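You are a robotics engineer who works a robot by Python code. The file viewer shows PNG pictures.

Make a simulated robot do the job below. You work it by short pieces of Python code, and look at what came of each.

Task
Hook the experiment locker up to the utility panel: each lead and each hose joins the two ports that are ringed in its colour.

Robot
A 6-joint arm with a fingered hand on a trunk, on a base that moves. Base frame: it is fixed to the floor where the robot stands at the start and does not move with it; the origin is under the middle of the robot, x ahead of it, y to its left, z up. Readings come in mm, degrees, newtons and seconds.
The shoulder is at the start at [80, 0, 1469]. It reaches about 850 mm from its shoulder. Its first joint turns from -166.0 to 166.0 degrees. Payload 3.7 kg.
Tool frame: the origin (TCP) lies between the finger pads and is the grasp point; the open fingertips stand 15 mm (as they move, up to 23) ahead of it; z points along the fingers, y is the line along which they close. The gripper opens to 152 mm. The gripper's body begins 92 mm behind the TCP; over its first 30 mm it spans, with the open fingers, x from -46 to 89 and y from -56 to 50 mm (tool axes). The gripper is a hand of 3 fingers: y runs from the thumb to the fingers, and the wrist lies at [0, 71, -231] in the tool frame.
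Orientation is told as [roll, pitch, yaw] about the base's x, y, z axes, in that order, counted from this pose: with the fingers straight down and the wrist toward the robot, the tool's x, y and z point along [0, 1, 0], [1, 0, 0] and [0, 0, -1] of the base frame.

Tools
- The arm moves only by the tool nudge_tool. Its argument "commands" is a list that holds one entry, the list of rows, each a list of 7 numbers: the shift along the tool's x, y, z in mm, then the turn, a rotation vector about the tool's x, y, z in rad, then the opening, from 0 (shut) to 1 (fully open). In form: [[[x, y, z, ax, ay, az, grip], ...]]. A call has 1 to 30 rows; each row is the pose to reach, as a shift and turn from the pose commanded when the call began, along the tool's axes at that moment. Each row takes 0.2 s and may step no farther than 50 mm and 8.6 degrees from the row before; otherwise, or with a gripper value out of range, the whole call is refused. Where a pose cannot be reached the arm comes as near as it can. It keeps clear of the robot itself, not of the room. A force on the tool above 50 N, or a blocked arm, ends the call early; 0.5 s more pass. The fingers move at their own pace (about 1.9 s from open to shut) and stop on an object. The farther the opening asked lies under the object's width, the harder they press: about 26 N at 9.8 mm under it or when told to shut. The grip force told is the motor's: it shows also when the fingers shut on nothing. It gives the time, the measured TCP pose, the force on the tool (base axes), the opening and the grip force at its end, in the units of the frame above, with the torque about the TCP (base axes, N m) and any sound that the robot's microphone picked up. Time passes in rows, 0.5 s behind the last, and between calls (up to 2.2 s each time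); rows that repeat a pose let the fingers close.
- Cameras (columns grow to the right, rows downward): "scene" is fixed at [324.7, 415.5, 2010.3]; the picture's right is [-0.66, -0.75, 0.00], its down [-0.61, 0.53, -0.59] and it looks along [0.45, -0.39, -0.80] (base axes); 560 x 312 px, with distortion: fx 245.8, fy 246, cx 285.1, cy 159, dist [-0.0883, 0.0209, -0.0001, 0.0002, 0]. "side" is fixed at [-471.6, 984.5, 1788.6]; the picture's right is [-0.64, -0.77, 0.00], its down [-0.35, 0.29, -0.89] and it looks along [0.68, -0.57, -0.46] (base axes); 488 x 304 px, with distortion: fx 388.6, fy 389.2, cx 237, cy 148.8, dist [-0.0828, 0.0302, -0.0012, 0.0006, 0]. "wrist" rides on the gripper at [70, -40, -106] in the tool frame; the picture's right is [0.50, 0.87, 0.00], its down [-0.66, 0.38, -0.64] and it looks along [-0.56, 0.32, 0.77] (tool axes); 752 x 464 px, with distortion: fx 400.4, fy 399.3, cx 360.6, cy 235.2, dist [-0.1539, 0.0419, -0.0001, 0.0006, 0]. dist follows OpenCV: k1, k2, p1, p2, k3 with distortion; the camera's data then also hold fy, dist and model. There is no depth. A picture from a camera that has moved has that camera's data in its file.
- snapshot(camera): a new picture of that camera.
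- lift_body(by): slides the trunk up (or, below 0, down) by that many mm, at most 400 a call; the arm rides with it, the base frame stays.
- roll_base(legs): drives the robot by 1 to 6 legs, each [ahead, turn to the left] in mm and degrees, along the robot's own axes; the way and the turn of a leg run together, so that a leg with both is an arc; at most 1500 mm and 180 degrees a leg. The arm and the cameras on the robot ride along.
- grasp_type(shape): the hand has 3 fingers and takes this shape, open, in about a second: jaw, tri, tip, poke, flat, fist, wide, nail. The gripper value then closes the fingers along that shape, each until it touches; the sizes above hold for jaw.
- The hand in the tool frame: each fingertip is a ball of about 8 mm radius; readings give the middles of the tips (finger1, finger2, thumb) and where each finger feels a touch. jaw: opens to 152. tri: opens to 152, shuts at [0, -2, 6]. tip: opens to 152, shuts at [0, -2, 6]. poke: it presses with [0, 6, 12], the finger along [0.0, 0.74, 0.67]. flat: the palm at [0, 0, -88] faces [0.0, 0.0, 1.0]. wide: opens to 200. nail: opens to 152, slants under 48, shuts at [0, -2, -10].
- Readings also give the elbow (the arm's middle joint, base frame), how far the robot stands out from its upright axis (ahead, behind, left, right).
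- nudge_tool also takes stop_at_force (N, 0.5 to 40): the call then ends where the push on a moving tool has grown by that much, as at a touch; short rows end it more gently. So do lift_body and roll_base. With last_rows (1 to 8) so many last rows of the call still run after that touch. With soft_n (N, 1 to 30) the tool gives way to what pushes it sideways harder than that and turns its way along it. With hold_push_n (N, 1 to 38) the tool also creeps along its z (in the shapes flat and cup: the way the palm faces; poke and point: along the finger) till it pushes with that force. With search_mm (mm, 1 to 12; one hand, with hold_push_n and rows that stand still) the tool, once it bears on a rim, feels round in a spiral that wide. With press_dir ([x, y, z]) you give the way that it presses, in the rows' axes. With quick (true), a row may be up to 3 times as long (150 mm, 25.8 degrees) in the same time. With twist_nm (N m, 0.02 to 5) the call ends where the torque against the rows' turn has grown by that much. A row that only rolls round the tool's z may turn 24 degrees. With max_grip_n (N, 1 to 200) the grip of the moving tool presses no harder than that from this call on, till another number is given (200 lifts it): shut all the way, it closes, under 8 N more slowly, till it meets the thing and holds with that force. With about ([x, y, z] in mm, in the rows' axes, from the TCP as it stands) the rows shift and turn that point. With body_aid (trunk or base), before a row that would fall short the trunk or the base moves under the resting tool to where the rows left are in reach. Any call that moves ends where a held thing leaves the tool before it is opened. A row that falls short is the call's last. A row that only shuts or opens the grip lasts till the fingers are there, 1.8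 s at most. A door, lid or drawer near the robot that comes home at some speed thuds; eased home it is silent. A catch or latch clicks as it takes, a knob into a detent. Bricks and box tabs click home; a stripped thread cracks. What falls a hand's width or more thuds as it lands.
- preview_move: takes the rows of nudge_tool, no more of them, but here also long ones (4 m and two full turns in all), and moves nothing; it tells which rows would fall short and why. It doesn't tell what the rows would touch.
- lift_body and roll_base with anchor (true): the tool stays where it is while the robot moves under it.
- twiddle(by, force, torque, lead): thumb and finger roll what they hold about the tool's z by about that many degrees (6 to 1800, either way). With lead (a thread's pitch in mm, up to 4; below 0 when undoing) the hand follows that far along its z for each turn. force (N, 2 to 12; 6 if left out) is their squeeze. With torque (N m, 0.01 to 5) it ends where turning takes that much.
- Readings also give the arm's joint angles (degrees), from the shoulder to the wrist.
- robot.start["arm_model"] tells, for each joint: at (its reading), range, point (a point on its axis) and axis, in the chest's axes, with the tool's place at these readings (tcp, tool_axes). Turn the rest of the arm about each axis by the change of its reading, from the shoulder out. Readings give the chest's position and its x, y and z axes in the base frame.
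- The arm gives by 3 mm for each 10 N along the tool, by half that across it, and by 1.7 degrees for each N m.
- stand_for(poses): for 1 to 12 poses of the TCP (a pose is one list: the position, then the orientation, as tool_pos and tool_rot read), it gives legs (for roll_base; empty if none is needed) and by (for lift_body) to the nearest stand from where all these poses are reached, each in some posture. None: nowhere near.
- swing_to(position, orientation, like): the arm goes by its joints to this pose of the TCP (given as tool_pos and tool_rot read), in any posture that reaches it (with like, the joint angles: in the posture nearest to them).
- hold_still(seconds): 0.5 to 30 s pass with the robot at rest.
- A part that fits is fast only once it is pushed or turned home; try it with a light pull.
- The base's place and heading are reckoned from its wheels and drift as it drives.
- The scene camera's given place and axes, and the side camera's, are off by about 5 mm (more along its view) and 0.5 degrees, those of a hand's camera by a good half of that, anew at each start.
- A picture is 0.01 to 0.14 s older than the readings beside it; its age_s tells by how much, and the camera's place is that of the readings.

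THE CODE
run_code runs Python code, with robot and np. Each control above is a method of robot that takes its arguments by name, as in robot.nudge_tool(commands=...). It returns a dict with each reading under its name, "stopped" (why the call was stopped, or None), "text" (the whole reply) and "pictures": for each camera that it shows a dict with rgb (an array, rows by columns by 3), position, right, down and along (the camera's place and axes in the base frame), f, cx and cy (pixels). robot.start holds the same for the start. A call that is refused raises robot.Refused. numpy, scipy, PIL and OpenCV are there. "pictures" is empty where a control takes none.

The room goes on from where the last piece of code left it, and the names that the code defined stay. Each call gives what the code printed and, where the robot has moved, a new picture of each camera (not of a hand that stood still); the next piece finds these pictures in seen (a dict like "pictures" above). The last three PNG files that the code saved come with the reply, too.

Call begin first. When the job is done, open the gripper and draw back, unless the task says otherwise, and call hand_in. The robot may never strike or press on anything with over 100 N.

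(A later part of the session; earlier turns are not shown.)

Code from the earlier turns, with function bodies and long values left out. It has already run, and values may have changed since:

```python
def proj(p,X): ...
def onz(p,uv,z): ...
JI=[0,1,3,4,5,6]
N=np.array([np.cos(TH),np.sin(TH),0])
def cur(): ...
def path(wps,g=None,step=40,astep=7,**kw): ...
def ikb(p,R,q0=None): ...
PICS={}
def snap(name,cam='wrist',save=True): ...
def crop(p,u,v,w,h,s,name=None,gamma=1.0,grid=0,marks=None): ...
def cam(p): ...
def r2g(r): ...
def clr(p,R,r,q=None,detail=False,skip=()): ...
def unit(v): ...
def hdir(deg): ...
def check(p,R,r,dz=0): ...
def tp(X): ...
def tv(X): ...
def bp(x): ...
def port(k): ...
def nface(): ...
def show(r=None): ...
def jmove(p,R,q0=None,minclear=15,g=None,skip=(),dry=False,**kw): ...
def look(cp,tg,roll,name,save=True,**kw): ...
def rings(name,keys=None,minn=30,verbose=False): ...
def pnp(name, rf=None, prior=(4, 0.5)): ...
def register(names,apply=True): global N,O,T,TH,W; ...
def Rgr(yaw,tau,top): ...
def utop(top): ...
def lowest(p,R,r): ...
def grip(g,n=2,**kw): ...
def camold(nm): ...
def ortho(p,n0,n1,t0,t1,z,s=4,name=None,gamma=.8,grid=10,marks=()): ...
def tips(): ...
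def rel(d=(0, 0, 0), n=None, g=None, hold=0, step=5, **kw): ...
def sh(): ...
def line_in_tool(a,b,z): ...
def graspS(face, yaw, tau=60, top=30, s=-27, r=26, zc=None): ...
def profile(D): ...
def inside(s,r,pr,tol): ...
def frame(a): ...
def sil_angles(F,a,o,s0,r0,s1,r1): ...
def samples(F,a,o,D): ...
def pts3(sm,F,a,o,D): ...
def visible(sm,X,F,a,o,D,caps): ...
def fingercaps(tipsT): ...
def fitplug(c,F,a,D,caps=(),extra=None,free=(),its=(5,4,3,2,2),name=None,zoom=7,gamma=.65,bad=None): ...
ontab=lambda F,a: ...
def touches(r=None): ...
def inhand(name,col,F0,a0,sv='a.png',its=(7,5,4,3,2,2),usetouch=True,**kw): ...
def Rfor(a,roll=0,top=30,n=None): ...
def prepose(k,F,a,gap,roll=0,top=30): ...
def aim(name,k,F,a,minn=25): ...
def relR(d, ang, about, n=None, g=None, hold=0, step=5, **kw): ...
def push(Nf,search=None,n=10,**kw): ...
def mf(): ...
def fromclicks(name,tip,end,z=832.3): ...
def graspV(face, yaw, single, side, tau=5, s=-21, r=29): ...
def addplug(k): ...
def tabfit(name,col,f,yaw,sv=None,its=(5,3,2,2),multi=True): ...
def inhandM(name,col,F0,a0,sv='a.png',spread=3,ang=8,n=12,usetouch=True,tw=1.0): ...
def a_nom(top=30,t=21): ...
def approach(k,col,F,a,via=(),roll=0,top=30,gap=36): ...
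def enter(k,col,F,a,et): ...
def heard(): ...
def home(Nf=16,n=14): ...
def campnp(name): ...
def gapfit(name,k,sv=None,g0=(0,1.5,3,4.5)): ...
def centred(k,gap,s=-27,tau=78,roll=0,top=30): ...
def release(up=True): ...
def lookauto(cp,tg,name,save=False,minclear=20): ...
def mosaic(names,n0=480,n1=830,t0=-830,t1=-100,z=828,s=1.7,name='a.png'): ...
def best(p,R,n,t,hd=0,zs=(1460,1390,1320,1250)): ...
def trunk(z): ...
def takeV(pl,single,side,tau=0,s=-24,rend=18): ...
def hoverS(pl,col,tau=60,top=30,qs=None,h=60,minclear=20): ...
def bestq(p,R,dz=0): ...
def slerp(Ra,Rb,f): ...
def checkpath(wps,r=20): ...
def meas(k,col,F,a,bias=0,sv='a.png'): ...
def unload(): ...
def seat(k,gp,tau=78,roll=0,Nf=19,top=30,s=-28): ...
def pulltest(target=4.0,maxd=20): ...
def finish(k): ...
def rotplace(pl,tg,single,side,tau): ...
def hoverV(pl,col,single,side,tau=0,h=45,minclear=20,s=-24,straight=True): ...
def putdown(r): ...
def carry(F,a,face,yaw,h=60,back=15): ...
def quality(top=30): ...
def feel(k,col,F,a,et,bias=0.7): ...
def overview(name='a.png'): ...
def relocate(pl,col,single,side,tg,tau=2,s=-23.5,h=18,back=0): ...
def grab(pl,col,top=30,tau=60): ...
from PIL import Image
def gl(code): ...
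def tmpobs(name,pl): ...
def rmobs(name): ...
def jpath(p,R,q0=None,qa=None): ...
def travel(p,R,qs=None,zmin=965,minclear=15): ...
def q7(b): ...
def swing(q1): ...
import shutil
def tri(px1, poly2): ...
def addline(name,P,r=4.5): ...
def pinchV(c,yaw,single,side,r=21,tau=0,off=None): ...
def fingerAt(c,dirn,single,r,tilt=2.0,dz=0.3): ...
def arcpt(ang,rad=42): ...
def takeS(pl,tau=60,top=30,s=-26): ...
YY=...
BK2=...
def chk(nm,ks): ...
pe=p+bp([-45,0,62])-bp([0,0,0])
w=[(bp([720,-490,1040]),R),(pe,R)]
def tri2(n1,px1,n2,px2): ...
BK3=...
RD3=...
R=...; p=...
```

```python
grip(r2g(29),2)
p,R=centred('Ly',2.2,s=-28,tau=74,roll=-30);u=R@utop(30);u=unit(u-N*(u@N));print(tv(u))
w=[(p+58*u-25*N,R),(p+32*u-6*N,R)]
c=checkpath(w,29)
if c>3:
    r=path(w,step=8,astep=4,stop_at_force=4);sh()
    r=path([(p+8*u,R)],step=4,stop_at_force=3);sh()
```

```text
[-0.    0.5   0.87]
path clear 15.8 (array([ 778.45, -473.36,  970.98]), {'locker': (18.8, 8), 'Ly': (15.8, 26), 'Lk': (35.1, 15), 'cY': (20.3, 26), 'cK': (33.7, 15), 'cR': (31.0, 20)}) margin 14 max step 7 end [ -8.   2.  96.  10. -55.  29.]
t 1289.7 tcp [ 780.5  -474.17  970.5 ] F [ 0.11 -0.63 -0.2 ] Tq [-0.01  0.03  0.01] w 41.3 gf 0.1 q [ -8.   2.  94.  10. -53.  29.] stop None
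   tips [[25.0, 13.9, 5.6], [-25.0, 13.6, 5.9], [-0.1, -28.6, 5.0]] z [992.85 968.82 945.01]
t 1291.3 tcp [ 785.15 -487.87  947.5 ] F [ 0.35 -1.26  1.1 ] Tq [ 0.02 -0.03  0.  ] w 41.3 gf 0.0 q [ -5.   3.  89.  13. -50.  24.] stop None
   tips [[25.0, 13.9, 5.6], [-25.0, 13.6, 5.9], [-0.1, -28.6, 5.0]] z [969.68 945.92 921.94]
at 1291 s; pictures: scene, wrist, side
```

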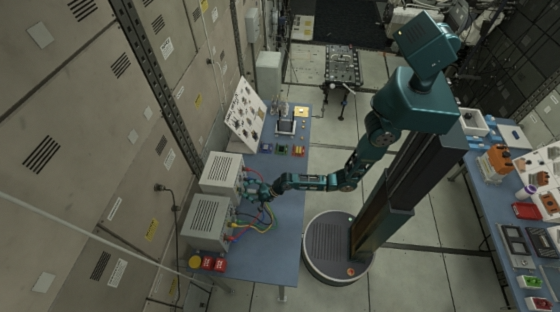

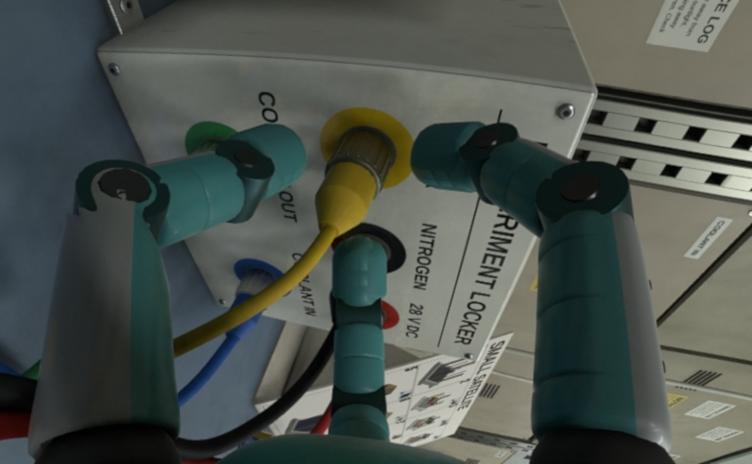

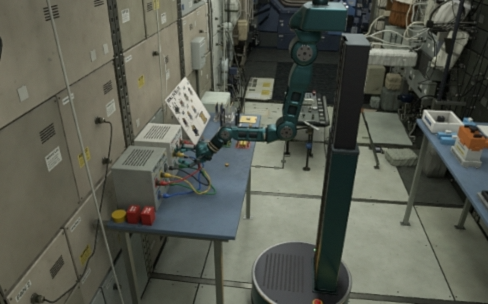

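```python
snap('m2',save=False);gp=gapfit('m2','Ly','b.png',g0=(0,1.5,3))
h=seat('Ly',2.2,tau=74,roll=-30);print(h)
```

```text
Ly gap etc [2.25 0.03 0.05] axis [ 1.   -0.01  0.04] 100 0.94
[ 784.45 -489.39  943.28] [ -5.07   2.71   0.    88.33  13.37 -49.57  23.72] 0.01 {'locker': (13.4, 8), 'Lg': (35.9, 25), 'Ly': (7.8, 8), 'Lk': (8.8, 15), 'cY': (7.3, 20), 'cK': (5.4, 14), 'cR': (10.6, 19)}
off [ 2.69 -2.26 -1.86]
t 1295.7 tcp [ 785.62 -488.55  943.3 ] F [ 1.2 -0.   0.8] Tq [-0.03 -0.05  0.03] w 18.6 gf 15.4 q [ -5.   3.  87.  13. -49.  24.] stop None
   | mean force: [-0.1, 0.34, 0.21]
   | touch: [[10.6, 5.6, 7.6], [-8.7, 4.1, 4.6], [1.3, -12.2, 4.3]]
   tips [[15.4, 7.9, 6.2], [-12.8, 7.8, 4.4], [0.2, -16.8, 6.0]] z [955.76 942.84 927.69]
t 1298.8 tcp [ 788.71 -488.1   943.3 ] F [-19.13   0.08   4.7 ] Tq [-0.01 -0.13  0.09] w 19.7 gf 22.4 q [ -5.   4.  85.  14. -48.  23.] stop None
   | mean force: [-11.86, -10.09, 3.52]
   | touch: [[10.4, 4.9, 7.5], [-9.2, 5.1, 3.8], [1.0, -12.4, 3.5]]
   tips [[13.3, 7.7, 4.9], [-13.6, 6.7, 5.4], [-0.9, -16.3, 5.1]] z [954.89 941.27 927.81]
[]
at 1299 s; pictures: scene, wrist, side, b.png, a.png
```

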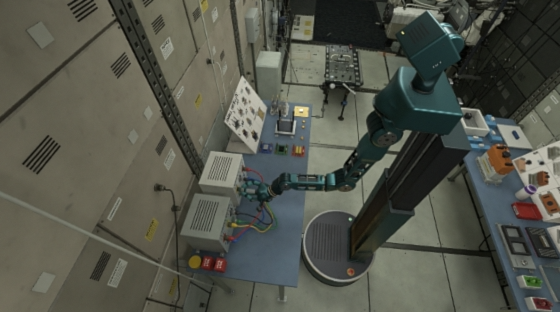

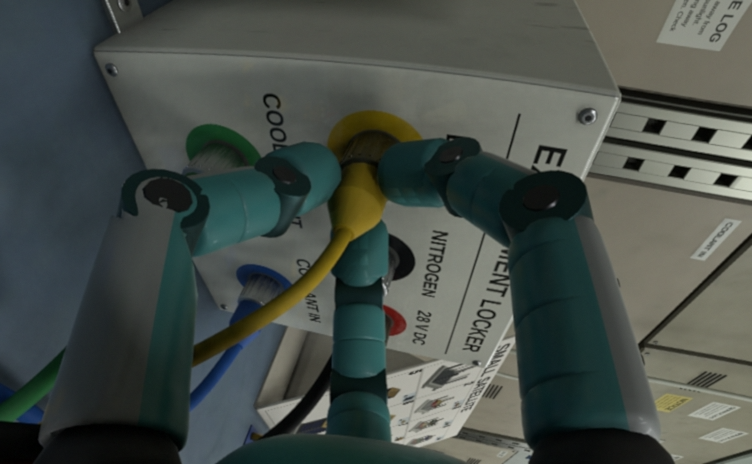

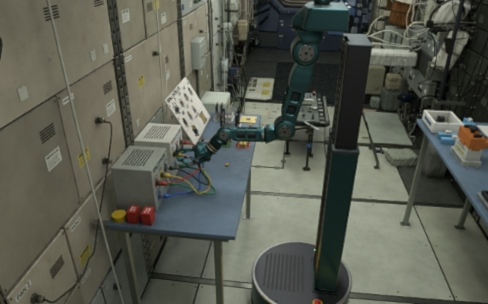

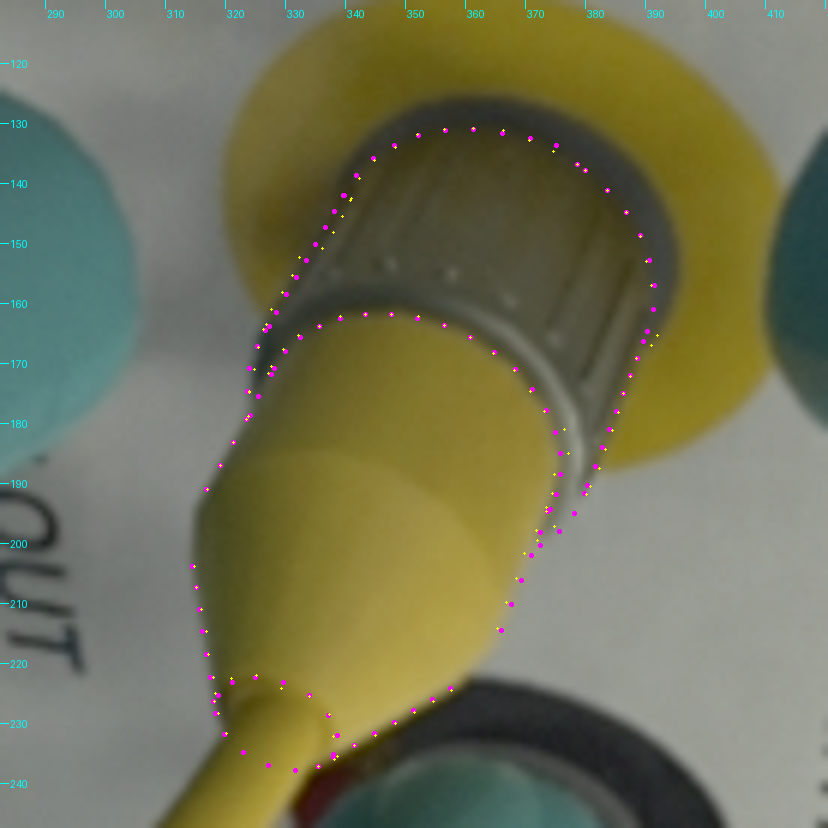

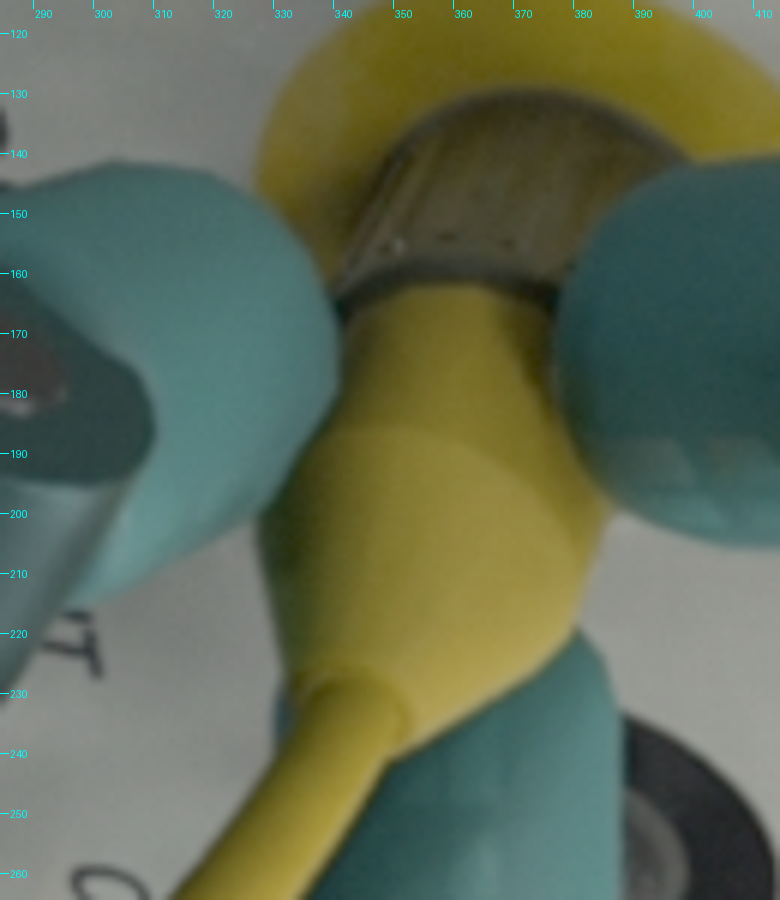

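```python
ok=pulltest();print('holds',ok)
snap('i4',save=False);crop(PICS['i4'],350,190,130,150,6,'b.png',0.6,10)
push(17,n=14);sh();print(heard())
rel((-6,0,0),step=2,hold=2);unload()
grip(r2g(29),3);show()
pc,Rcur=cur();r=path([(pc+9*u-2*N,Rcur)],step=3,hold=1) if False else path([(pc+9*u-2*N,Rcur)],step=3,stop_at_force=4);show()
snap('m2',save=False);gapfit('m2','Ly','a.png',g0=(0,1.5,3))
```

```text
[(3.0, -13.6, 788.5), (6.0, -8.8, 788.3), (9.0, -5.4, 788.2), (12.0, -1.4, 787.9), (14.1, 3.3, 787.7), (14.7, 5.1, 787.6)]
holds True
t 1307.6 tcp [ 788.97 -489.    942.7 ] F [-18.05  -0.22   4.5 ] Tq [-0.01 -0.11  0.08] w 19.5 gf 22.9 q [ -5.   4.  85.  14. -48.  23.] stop None
   | mean force: [-10.38, -9.88, 3.95]
   | touch: [[11.3, 6.1, 7.0], [-7.5, 5.2, 4.3], [1.2, -11.8, 3.3]]
   tips [[13.3, 7.7, 4.9], [-13.6, 7.0, 3.5], [0.3, -15.6, 6.1]] z [954.34 941.42 928.13]
[]
t 1310.7 tcp [ 789.3  -488.49  942.9 ] F [-1.26 -0.21  0.6 ] Tq [ 0.02 -0.08  0.06] w 19.3 gf 15.8 q [ -5.   4.  86.  14. -48.  23.] stop None
   | mean force: [-0.26, -1.18, 1.29]
   | touch: [[10.6, 5.2, 7.3], [-8.5, 5.8, 4.4], [1.3, -12.5, 4.5]]
t 1312.5 tcp [ 789.86 -488.46  942.7 ] F [ 0.52 -0.47  0.3 ] Tq [-0.    0.01  0.02] w 42.8 gf 0.1 q [ -5.   4.  86.  14. -48.  24.] stop None
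   | mean force: [-0.22, -0.33, 0.1]
t 1313.8 tcp [ 785.78 -483.73  949.5 ] F [ 0.45 -0.4   0.  ] Tq [-0.03 -0.01 -0.01] w 42.8 gf 0.0 q [ -6.   3.  88.  12. -50.  25.] stop None
Ly gap etc [-1.74 -0.48  0.33] axis [1.   0.03 0.01] 90 0.94
at 1314 s; pictures: scene, wrist, side, b.png, a.png
```

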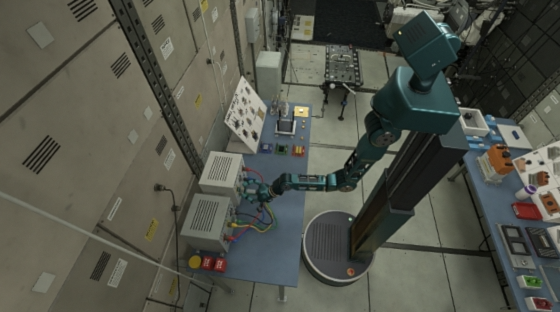

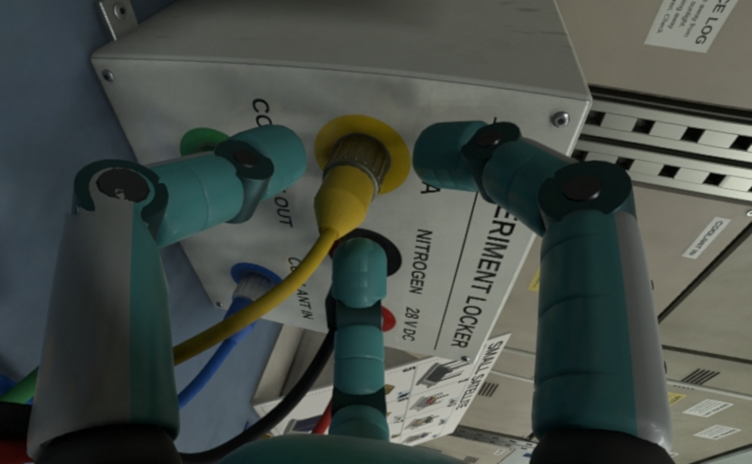

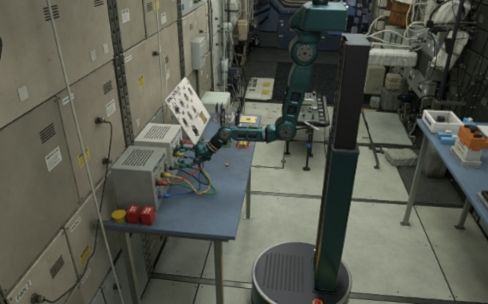

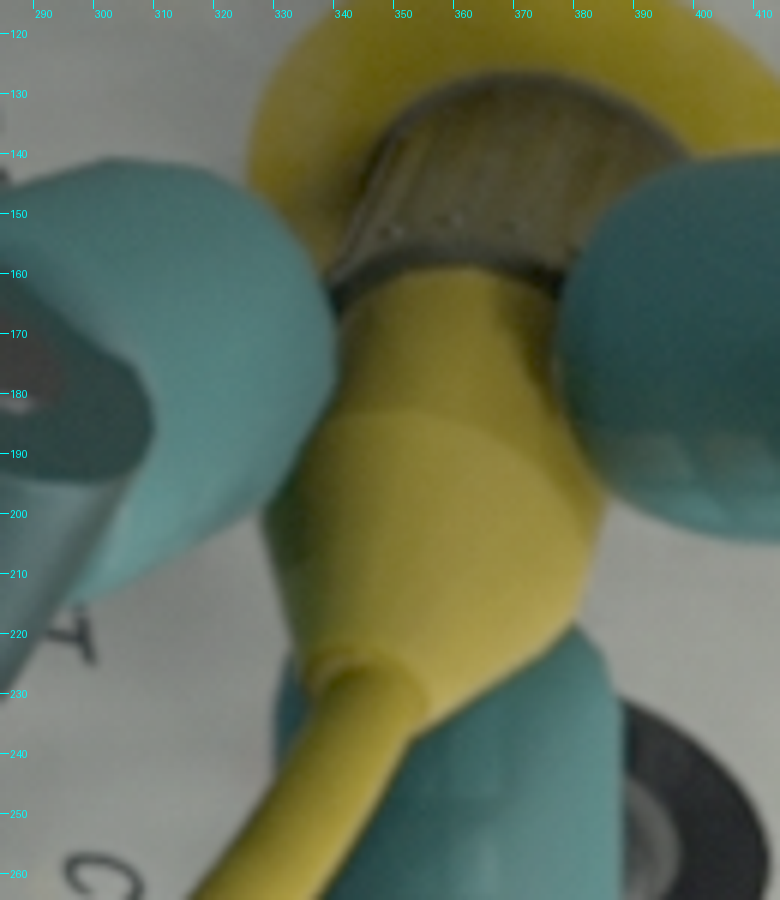

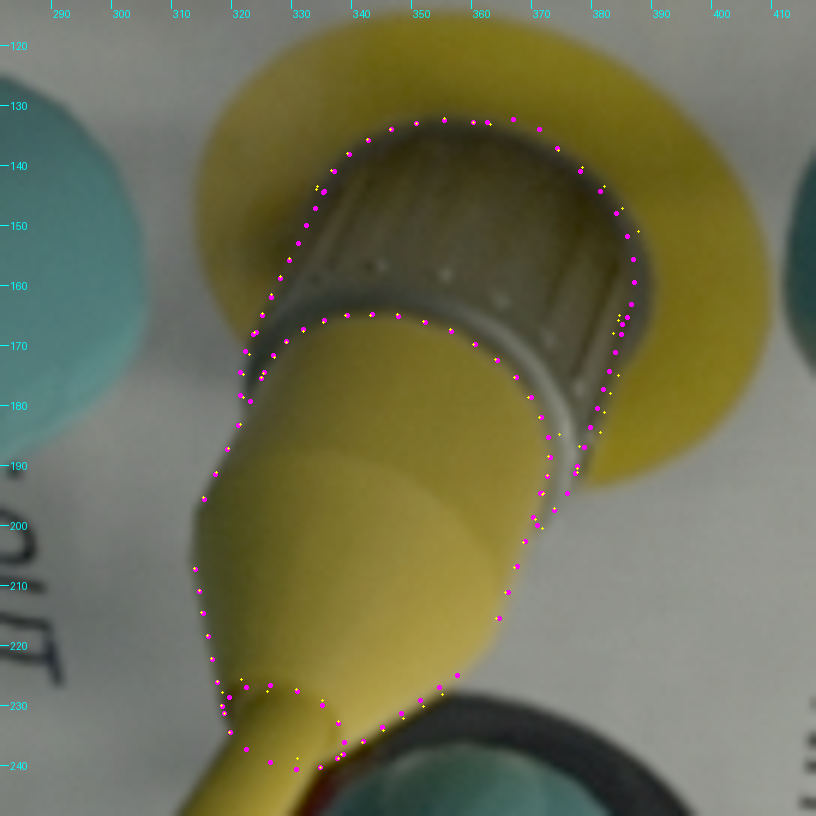

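```python
def close(nm,k,fn,s=8):
    c=campnp(nm);uv=proj(c,port(k)-12*nface())[0]
    im=Image.fromarray(np.array(PICS[nm]['rgb']).astype(np.uint8)).crop((int(uv[0]-45),int(uv[1]-50),int(uv[0]+45),int(uv[1]+45)))
    arr=(255*(np.array(im.resize((90*s,95*s),Image.BICUBIC))/255.)**0.65).astype(np.uint8)
    if fn: Image.fromarray(arr).save(fn)
    return arr
p,R=centred('Ly',0,s=-28,tau=74,roll=-30)
r=path([(p+34*u-8*N,R)],step=5,stop_at_force=4);r=path([(p+52*u-25*N,R)],step=8,stop_at_force=4);grip(r2g(45),2);show()
snap('g1',save=False);gapfit('g1','Ly',None);gapfit('g1','Lg',None)
p2,R2=centred('Lk',0,s=-28,tau=74,roll=-30);w=[(p+70*u-30*N,R),(p2+70*u-30*N,R2),(p2+52*u-25*N,R2)]
if checkpath(w,45)>3:
    r=path(w,step=10,stop_at_force=4);show();snap('g2',save=False)
    for k in ('Lk','Lr','Lb'):gapfit('g2',k,None)
    Image.fromarray(np.vstack([np.hstack([close('g1','Ly',None,6),close('g2','Lk',None,6),close('g2','Lr',None,6)]),np.hstack([close('g1','Lg',None,6),close('g2','Lb',None,6),close('g2','Lg',None,6)])])).save('a.png')
```

```text
t 1318.0 tcp [ 760.29 -463.46  988.5 ] F [0.42 0.16 0.9 ] Tq [-0.03 -0.05 -0.02] w 74.1 gf 0.0 q [-10.  -1. 101.   8. -58.  32.] stop None
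   | mean force: [-0.1, -0.18, 0.09]
Ly gap etc [-2.13  0.04 -0.16] axis [1.   0.01 0.04] 96 0.86
Lg gap etc [ 7.28  0.1  -0.08] axis [ 1.    0.03 -0.04] 15 0.78
path clear -0.3 (array([ 761.93, -525.26,  988.09]), {'locker': (31.0, 8), 'Ly': (10.9, 26), 'Lk': (39.2, 17), 'cY': (-0.3, 24), 'cK': (24.6, 21), 'cR': (29.1, 21)}) margin 17 max step 3 end [  1.  -1. 103.  17. -61.  19.]
at 1318 s; pictures: scene, wrist, side
```

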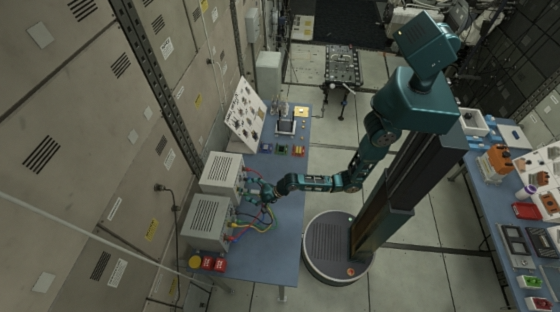

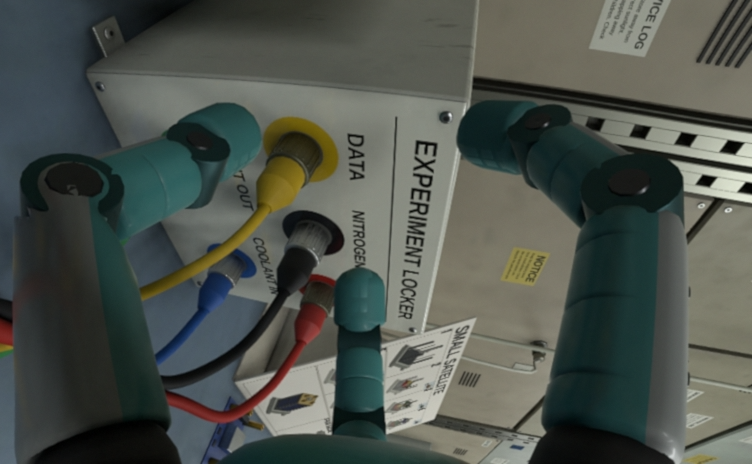

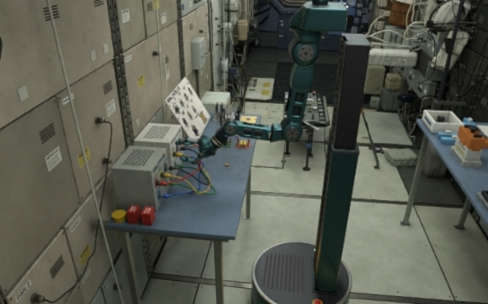

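```python
off=bp([-28,20,78])-bp([0,0,0])
w=[(p+off,R)];assert checkpath(w,45)>8;path(w,step=10,stop_at_force=4);grip(r2g(70),2);snap('g1',save=False)
w=[(p2+off,R2)]
if checkpath(w,70)>3:
    r=path(w,step=10,stop_at_force=4);show();snap('g2',save=False)
    for nm,k in (('g1','Ly'),('g1','Lg'),('g2','Lk'),('g2','Lr'),('g2','Lb')):gapfit(nm,k,None)
    Image.fromarray(np.vstack([np.hstack([close('g1','Ly',None,5),close('g2','Lk',None,5),close('g2','Lr',None,5)]),np.hstack([close('g1','Lg',None,5),close('g2','Lb',None,5),close('g1','Lk',None,5)])])).save('a.png')
```

```text
path clear 34.8 (array([ 759.75, -465.43,  999.43]), {'locker': (34.8, 8), 'cY': (38.8, 26)}) margin 18 max step 3 end [-10.  -1. 109.   8. -66.  33.]
path clear 12.6 (array([ 758.93, -531.31, 1021.09]), {'Ly': (18.8, 26), 'cY': (12.6, 26)}) margin 18 max step 3 end [  3.  -1. 110.  16. -68.  20.]
t 1324.0 tcp [ 760.59 -530.3  1019.6 ] F [ 0.09 -0.35  0.7 ] Tq [ 0.02  0.02 -0.01] w 121.5 gf 0.0 q [  3.  -1. 108.  17. -67.  20.] stop None
Ly gap etc [-0.9 -0.4  0.1] axis [ 1.   -0.01  0.02] 90 0.72
Lg gap etc [ 3.27  0.16 -0.09] axis [ 1.   -0.03 -0.03] 40 0.99
Lk gap etc [ 0.2  -0.09 -0.18] axis [1.   0.01 0.06] 104 1.02
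Lr gap etc [-0.59  0.04 -0.08] axis [ 1.   -0.03  0.03] 101 0.86
Lb gap etc [2.42 0.02 0.16] axis [ 0.99 -0.08 -0.09] 91 1.06
at 1324 s; pictures: scene, wrist, side, a.png
```

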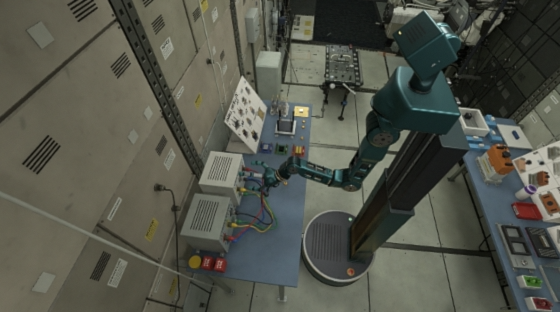

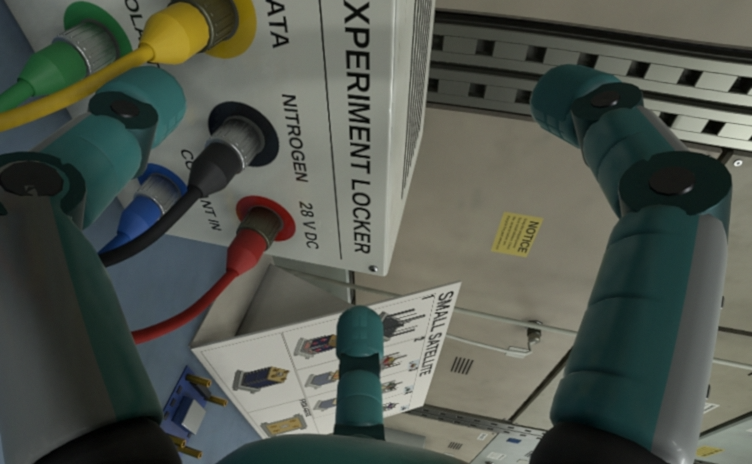

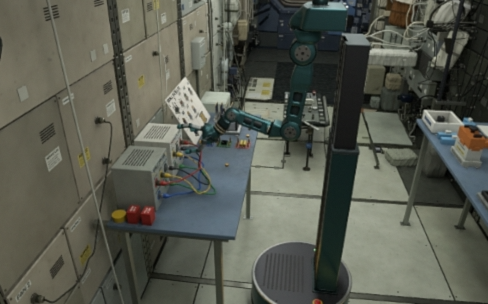

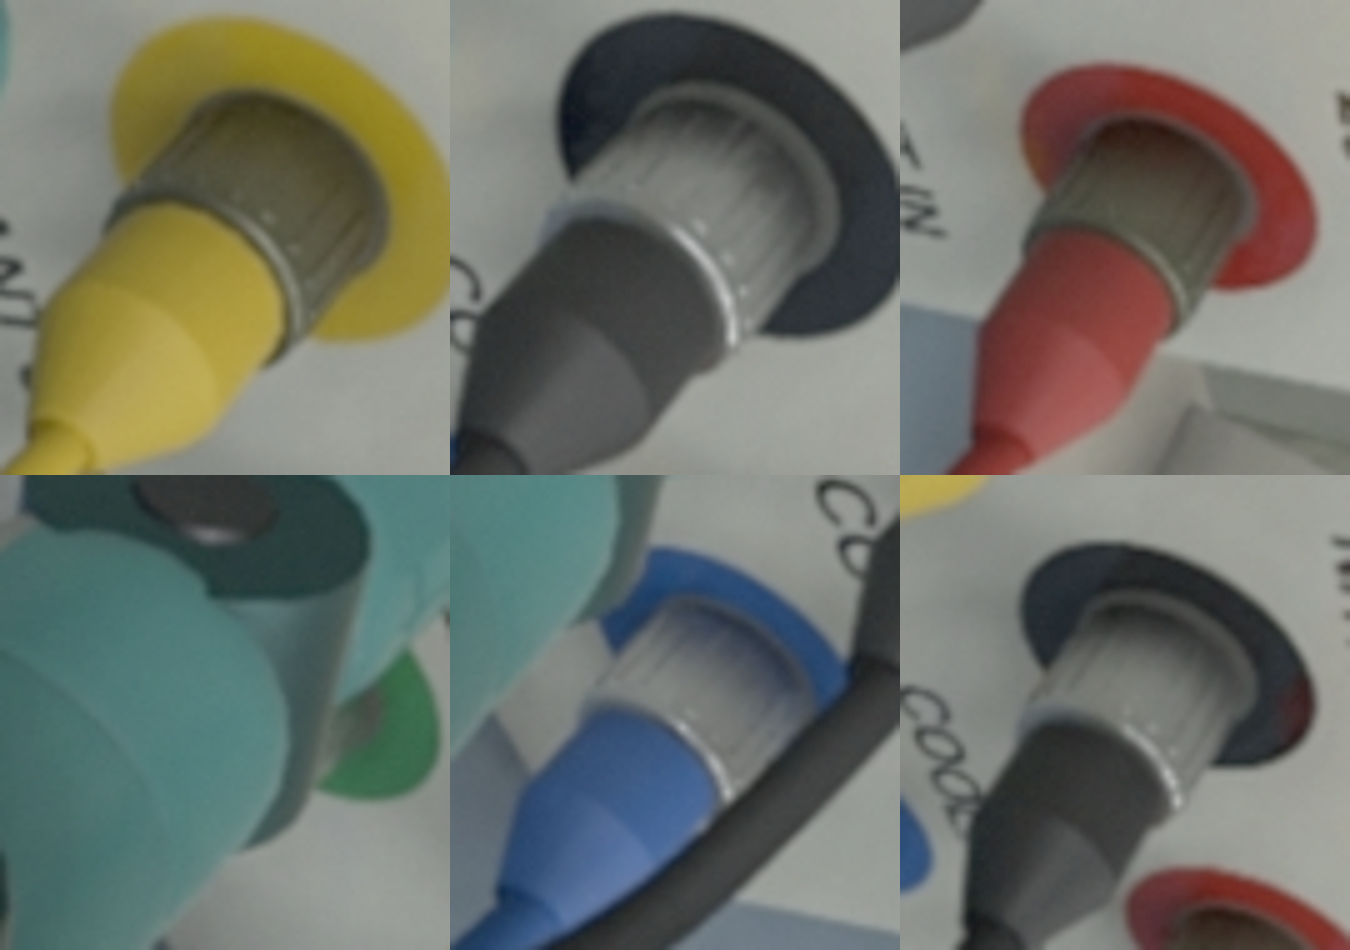

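```python
rmobs('cY');addline('cY',[(775,-302,942),(740,-308,932)]+YY[:6]+[(665,-420,850),(705,-465,895),(740,-484,930),(775,-490,942)],4)
for tau in (78,72,66):
  for roll in (-45,-30,-15,0,15,30,45):
    p,R=centred('Lk',1,s=-28,tau=tau,roll=roll);q,e=ikb(p,R);d=clr(p,R,26,q,True,skip=('Lk',));print(tau,roll,np.round(q[JI]),round(e,1),{k:v for k,v in d.items() if v[0]<12})
```

```text
78 -45 [  3.   2.  86.   8. -45.   9.] 0.0 {'cK': (-8.4, 18), 'cR': (-9.9, 18)}
78 -30 [  8.   3.  85.  27. -49.   3.] 0.0 {'Lr': (8.4, 15), 'cK': (-9.4, 19), 'cR': (-3.9, 12)}
78 -15 [ 12.   4.  83.  45. -53.  -2.] 0.0 {'Lr': (10.1, 15), 'cK': (-5.1, 19), 'cR': (-13.3, 12)}
78 0 [ 16.   5.  78.  61. -57.  -5.] 0.0 {'cK': (2.8, 19), 'cR': (-11.7, 11), 'cY': (7.3, 21)}
78 15 [ 20.   8.  71.  75. -62.  -8.] 0.0 {'Ly': (10.5, 24), 'cK': (11.1, 19), 'cR': (-9.6, 10), 'cY': (4.8, 21)}
78 30 [ 22.  10.  61.  89. -68. -10.] 0.0 {'Ly': (8.6, 24), 'cR': (-3.4, 9), 'cY': (8.6, 23)}
78 45 [ 23.  14.  49. 102. -75. -12.] 0.0 {'cR': (-2.4, 9)}
72 -45 [ -0.   3.  88.   1. -52.  19.] 0.0 {'locker': (11.4, 8), 'cK': (-9.3, 19), 'cR': (-2.7, 19)}
72 -30 [  5.   4.  88.  20. -55.  13.] 0.0 {'locker': (11.3, 8), 'Lr': (9.7, 15), 'cK': (-5.9, 19), 'cR': (0.8, 12)}
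72 -15 [ 11.   5.  86.  37. -58.   9.] 0.0 {'locker': (11.3, 8), 'Lr': (10.5, 15), 'cK': (1.8, 19), 'cR': (-11.2, 12)}
72 0 [ 16.   6.  82.  54. -63.   5.] 0.0 {'locker': (11.3, 8), 'cK': (10.1, 19), 'cR': (-14.0, 11), 'cY': (6.9, 21)}
72 15 [ 20.   8.  74.  69. -67.   2.] 0.0 {'locker': (11.3, 8), 'Ly': (10.9, 24), 'cR': (-9.8, 10), 'cY': (7.9, 22)}
72 30 [ 23.  11.  64.  83. -72.  -0.] 0.0 {'locker': (11.2, 8), 'Ly': (9.9, 24), 'cR': (-9.0, 10), 'cY': (11.0, 23)}
72 45 [ 25.  16.  51.  96. -78.  -3.] 0.0 {'locker': (11.2, 8), 'cR': (-2.7, 9)}
66 -45 [ -3.   5.  89.  -4. -60.  28.] 0.0 {'locker': (8.8, 8), 'cK': (-6.0, 19), 'cR': (2.9, 19)}
66 -30 [  3.   5.  90.  14. -62.  22.] 0.0 {'locker': (8.8, 8), 'Lr': (11.2, 15), 'cK': (1.3, 19), 'cR': (5.5, 13)}
66 -15 [  9.   6.  89.  32. -65.  18.] 0.0 {'locker': (8.8, 8), 'Lr': (11.0, 15), 'cK': (9.7, 19), 'cR': (-5.9, 12), 'cY': (10.4, 21)}
66 0 [ 15.   8.  84.  48. -68.  14.] 0.0 {'locker': (8.8, 8), 'cR': (-12.1, 12), 'cY': (7.6, 21)}
66 15 [ 20.  10.  77.  63. -72.  11.] 0.0 {'locker': (8.8, 8), 'Ly': (11.4, 24), 'cR': (-14.8, 11), 'cY': (10.1, 23)}
66 30 [ 24.  13.  66.  78. -77.   8.] 0.0 {'locker': (8.7, 8), 'Ly': (11.4, 24), 'cR': (-10.6, 10)}
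66 45 [ 26.  18.  51.  91. -82.   3.] 0.0 {'locker': (8.7, 8), 'cR': (-6.9, 10)}
at 1324 s; pictures: none, as the robot has not moved
```

```python
grip(r2g(29),3)
p,R=centred('Lk',1,s=-28,tau=69,roll=-30);u=R@utop(30);u=unit(u-N*(u@N))
w=[(p+62*u-20*N,R),(p+32*u-6*N,R)]
c=checkpath(w,29)
if c>3:
    r=path(w,step=8,astep=4,stop_at_force=4);sh()
    r=path([(p+8*u,R)],step=4,stop_at_force=3);sh()
    snap('m2',save=False);gp=gapfit('m2','Lk','b.png',g0=(0,1.5,3))
```

```text
path clear 4.3 (array([ 780.06, -535.06,  971.13]), {'locker': (15.0, 8), 'Ly': (11.4, 24), 'Lk': (16.0, 26), 'Lr': (36.5, 15), 'cK': (19.7, 26), 'cR': (30.1, 20), 'cY': (4.3, 21)}) margin 19 max step 4 end [  1.   3.  97.  14. -64.  23.]
t 1329.2 tcp [ 780.24 -536.08  970.1 ] F [ 0.21  0.08 -0.6 ] Tq [-0.01 -0.04 -0.03] w 41.6 gf 0.1 q [  2.   3.  96.  15. -62.  22.] stop None
   tips [[25.0, 14.8, 6.2], [-25.7, 15.4, 5.4], [-0.6, -28.7, 6.6]] z [991.98 969.6  943.82]
t 1330.9 tcp [ 785.42 -547.84  952.3 ] F [ 0.23 -0.34  0.1 ] Tq [-0.03 -0.02 -0.01] w 41.6 gf 0.0 q [  4.   4.  91.  16. -59.  19.] stop None
   tips [[25.0, 14.8, 6.2], [-25.7, 15.4, 5.4], [-0.6, -28.7, 6.6]] z [973.97 952.04 925.91]
Lk gap etc [ 0.39 -0.15 -0.02] axis [1.   0.01 0.05] 97 0.94
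at 1331 s; pictures: scene, wrist, side, b.png
```

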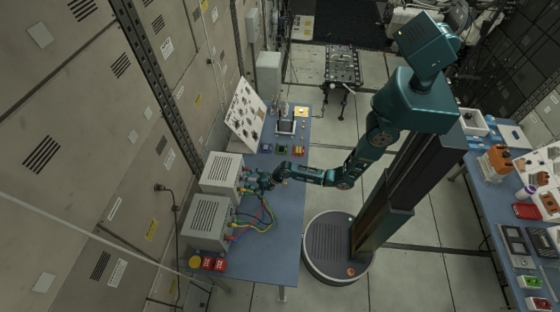

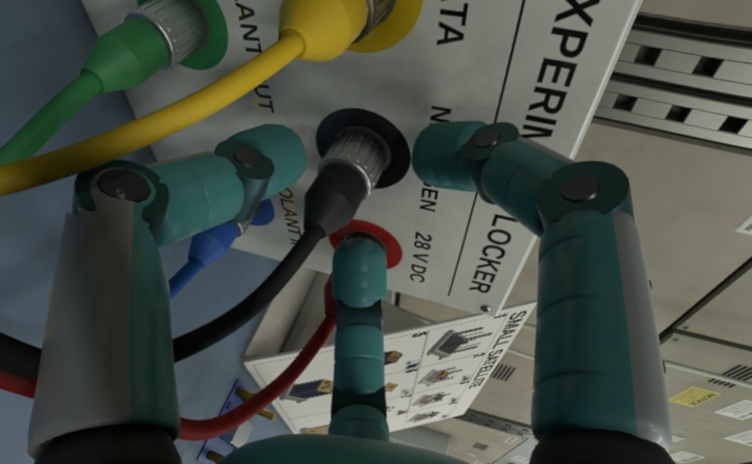

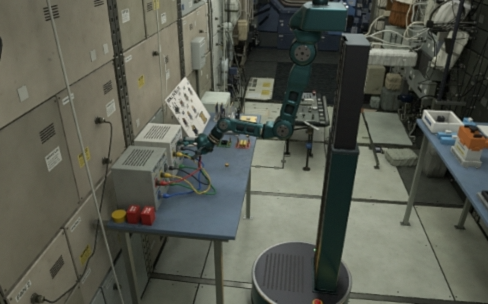

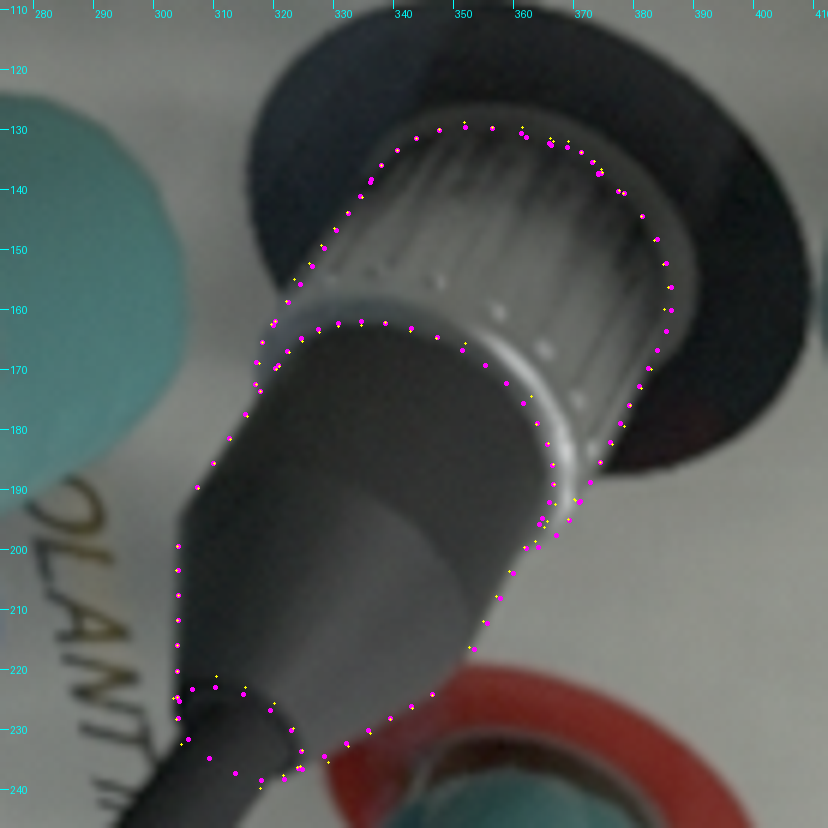

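```python
h=seat('Lk',0.6,tau=69,roll=-30,Nf=15);print(h)
if h is not None:
    shutil.copy('a.png','c.png')
    rel((-4,0,0),step=2,hold=2);unload()
    grip(r2g(29),3);show()
    pc,Rcur=cur();r=path([(pc+9*u-2*N,Rcur)],step=3,stop_at_force=4);show()
    snap('m2',save=False);gapfit('m2','Lk','a.png',g0=(0,1.5,3))
```

```text
[ 786.46 -551.1   943.44] [  4.13   4.51   0.    89.47  16.94 -58.35  18.08] 0.0 {'locker': (9.3, 8), 'Lg': (31.1, 24), 'Ly': (34.1, 23), 'Lk': (7.4, 8), 'Lr': (9.7, 15), 'cK': (-2.3, 19), 'cR': (3.3, 12), 'cY': (20.7, 20)}
off [ 0.67 -1.95  0.45]
t 1335.7 tcp [ 788.21 -552.21  943.6 ] F [ 1.64 -0.26  0.6 ] Tq [-0.03 -0.05  0.04] w 18.6 gf 15.8 q [  5.   5.  88.  18. -58.  17.] stop None
   | mean force: [0.41, 0.52, 0.36]
   | touch: [[11.0, 6.0, 8.0], [-9.2, 4.5, 3.8], [1.2, -11.7, 5.3]]
   tips [[15.5, 8.7, 5.4], [-12.5, 9.1, 5.0], [0.7, -16.8, 6.5]] z [956.22 943.99 927.86]
t 1339.2 tcp [ 790.32 -550.61  944.8 ] F [-14.56   0.68   3.5 ] Tq [ 0.02 -0.14  0.07] w 19.6 gf 22.6 q [  5.   6.  87.  18. -58.  17.] stop None
   | mean force: [-10.26, -8.23, 3.35]
   | touch: [[12.5, 6.2, 8.9], [-8.8, 4.7, 3.8], [0.5, -12.5, 4.1]]
   tips [[14.1, 9.1, 5.2], [-12.9, 7.2, 4.1], [0.7, -16.8, 6.5]] z [957.16 943.68 929.06]
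[]
t 1342.1 tcp [ 789.24 -551.66  944.1 ] F [-0.32  1.89  2.4 ] Tq [-0.04 -0.12  0.05] w 19.5 gf 23.6 q [  5.   5.  88.  18. -58.  17.] stop None
   | mean force: [-1.87, 1.08, 1.97]
   | touch: [[12.1, 6.4, 8.0], [-8.5, 3.7, 4.1], [0.6, -12.1, 4.3]]
t 1343.7 tcp [ 789.94 -552.69  943.3 ] F [-0.12 -0.43  0.4 ] Tq [0.02 0.01 0.02] w 41.3 gf 0.1 q [  5.   5.  88.  18. -58.  17.] stop None
   | mean force: [-0.58, 0.14, 0.64]
t 1344.9 tcp [ 787.83 -546.64  951.3 ] F [-0.48 -0.24 -0.4 ] Tq [0.03 0.02 0.01] w 41.3 gf 0.1 q [  4.   5.  90.  17. -59.  19.] stop None
Lk gap etc [-0.5  -0.02 -0.14] axis [ 1.   -0.    0.02] 100 0.94
at 1345 s; pictures: scene, wrist, side, c.png, a.png
```

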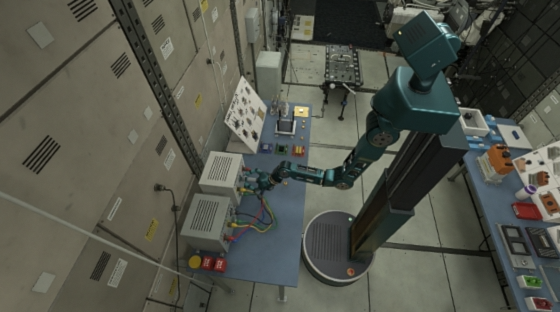

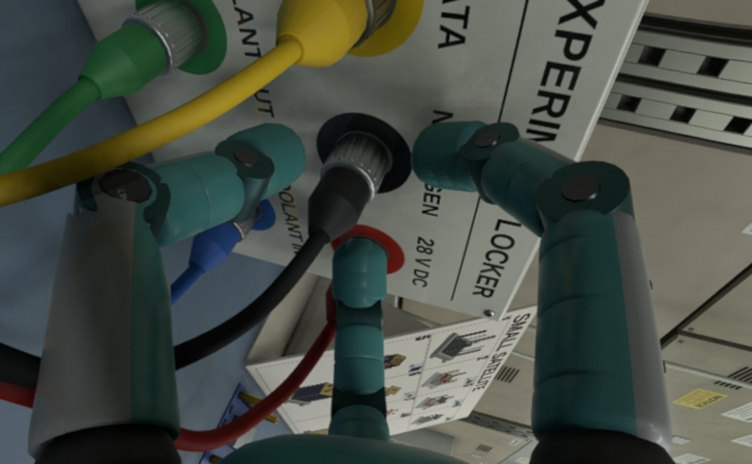

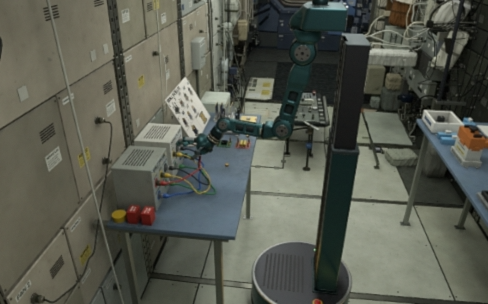

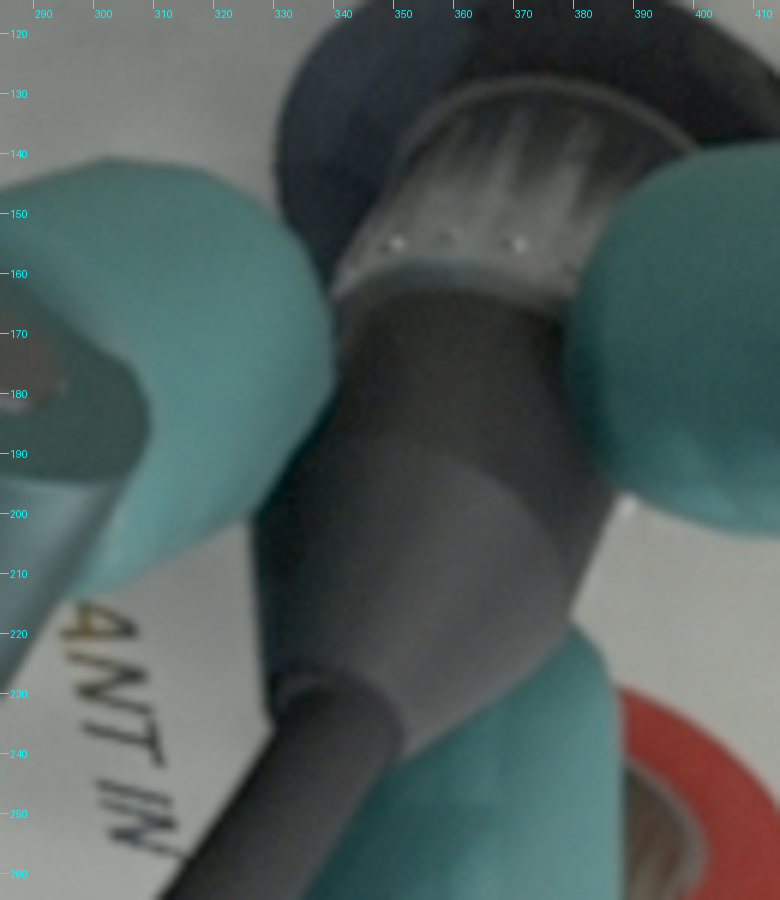

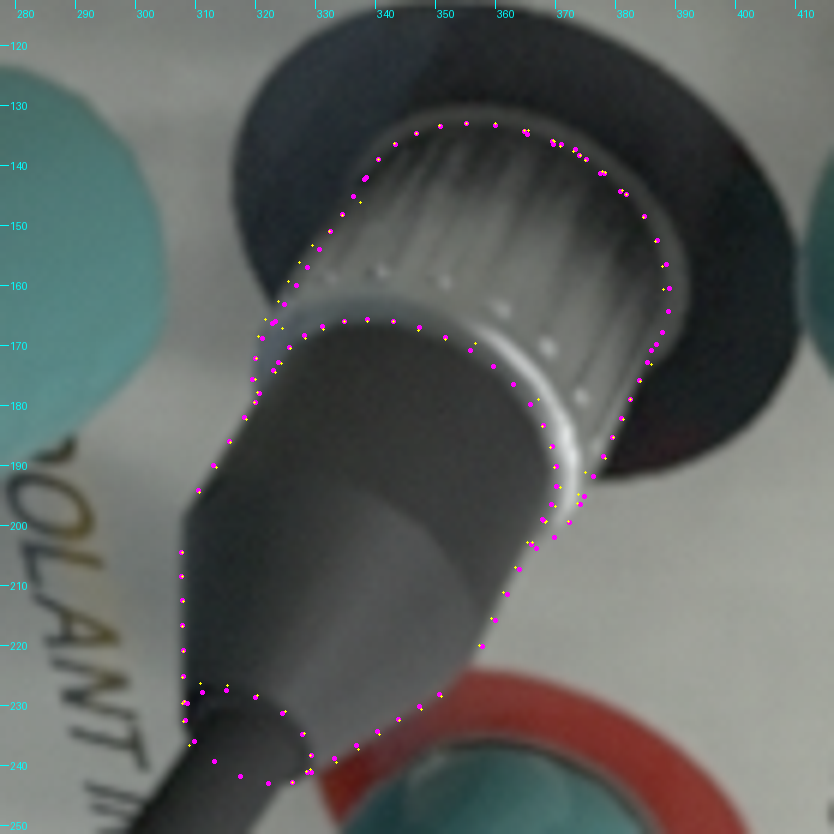

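```python
r=path([(p+28*u-6*N,R)],step=4,stop_at_force=3);r=rel((-12,2,30),step=6,stop_at_force=3);r=rel((-40,0,55),step=10,stop_at_force=3);show()
pc,Rcur=cur();_,Rv=centred('Lk',0,s=-28,tau=69,roll=-10)
w=[(bp([700,-540,1052]),Rv)];assert checkpath(w,84)>10;path(w,step=12,astep=4);grip(1.0,2)
tiles={}
def grabtiles(nm,ks):
    snap(nm,save=False)
    for k in ks: tiles[k]=close(nm,k,None,4);gapfit(nm,k,None)
grabtiles('h1',['Lk','Lr','Lb'])
w=[(bp([700,-470,1052]),Rv)];assert checkpath(w,84)>10;path(w,step=15);grabtiles('h2',['Ly','Lg'])
w=[(bp([700,-330,1052]),Rv)];assert checkpath(w,84)>10;path(w,step=15);grabtiles('h3',['Uk','Ug'])
w=[(bp([700,-235,1052]),Rv)];assert checkpath(w,84)>10;path(w,step=15);grabtiles('h4',['Ur','Uy','Ub'])
Image.fromarray(np.vstack([np.hstack([tiles[s+c] for c in 'rykbg']) for s in 'UL'])).save('a.png')
```

```text
t 1351.5 tcp [ 726.77 -533.44 1052.2 ] F [0.2  0.22 0.1 ] Tq [-0.02  0.04 -0.02] w 41.3 gf 0.0 q [  2.  -3. 121.  13. -81.  27.] stop None
path clear 49.5 (array([ 720.08, -535.08, 1052.15]), {}) margin 13 max step 6 end [ 14.  -6. 124.  36. -84.  27.]
Lk gap etc [-0.58 -0.01 -0.2 ] axis [ 1.   -0.    0.04] 96 0.99
Lr gap etc [-0.22 -0.16 -0.05] axis [ 1.   -0.04  0.02] 101 0.93
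Lb gap etc [-2.73  0.48 -0.48] axis [1.   0.02 0.1 ] 100 0.93
path clear 74.0 (array([ 700.18, -528.16, 1051.04]), {}) margin 11 max step 3 end [ -2.  -7. 125.  26. -77.  40.]
Ly gap etc [-1.49 -0.29 -0.04] axis [ 1.   -0.01  0.05] 100 0.92
Lg gap etc [ 2.32 -0.08  0.09] axis [ 1.   -0.02 -0.03] 108 0.96
path clear 65.6 (array([ 700.01, -343.8 , 1052.21]), {}) margin 12 max step 4 end [-33.  -1. 118.   4. -69.  66.]
Uk gap etc [-1.29  0.41 -0.21] axis [ 1.   -0.    0.04] 98 0.97
Ug gap etc [-1.37  0.18 -0.31] axis [ 1.   -0.01  0.05] 100 0.89
path clear 65.9 (array([ 700.24, -317.12, 1050.97]), {}) margin 19 max step 2 end [-46.   9. 106.  -7. -67.  80.]
Ur gap etc [ 0.13  0.1  -0.06] axis [1.   0.01 0.03] 98 0.89
Uy gap etc [-2.01 -0.11 -0.2 ] axis [1.   0.05 0.09] 105 0.8
Ub gap etc [-0.49 -0.11 -0.16] axis [ 1.   -0.01  0.04] 96 0.96
at 1361 s; pictures: scene, wrist, side, a.png
```

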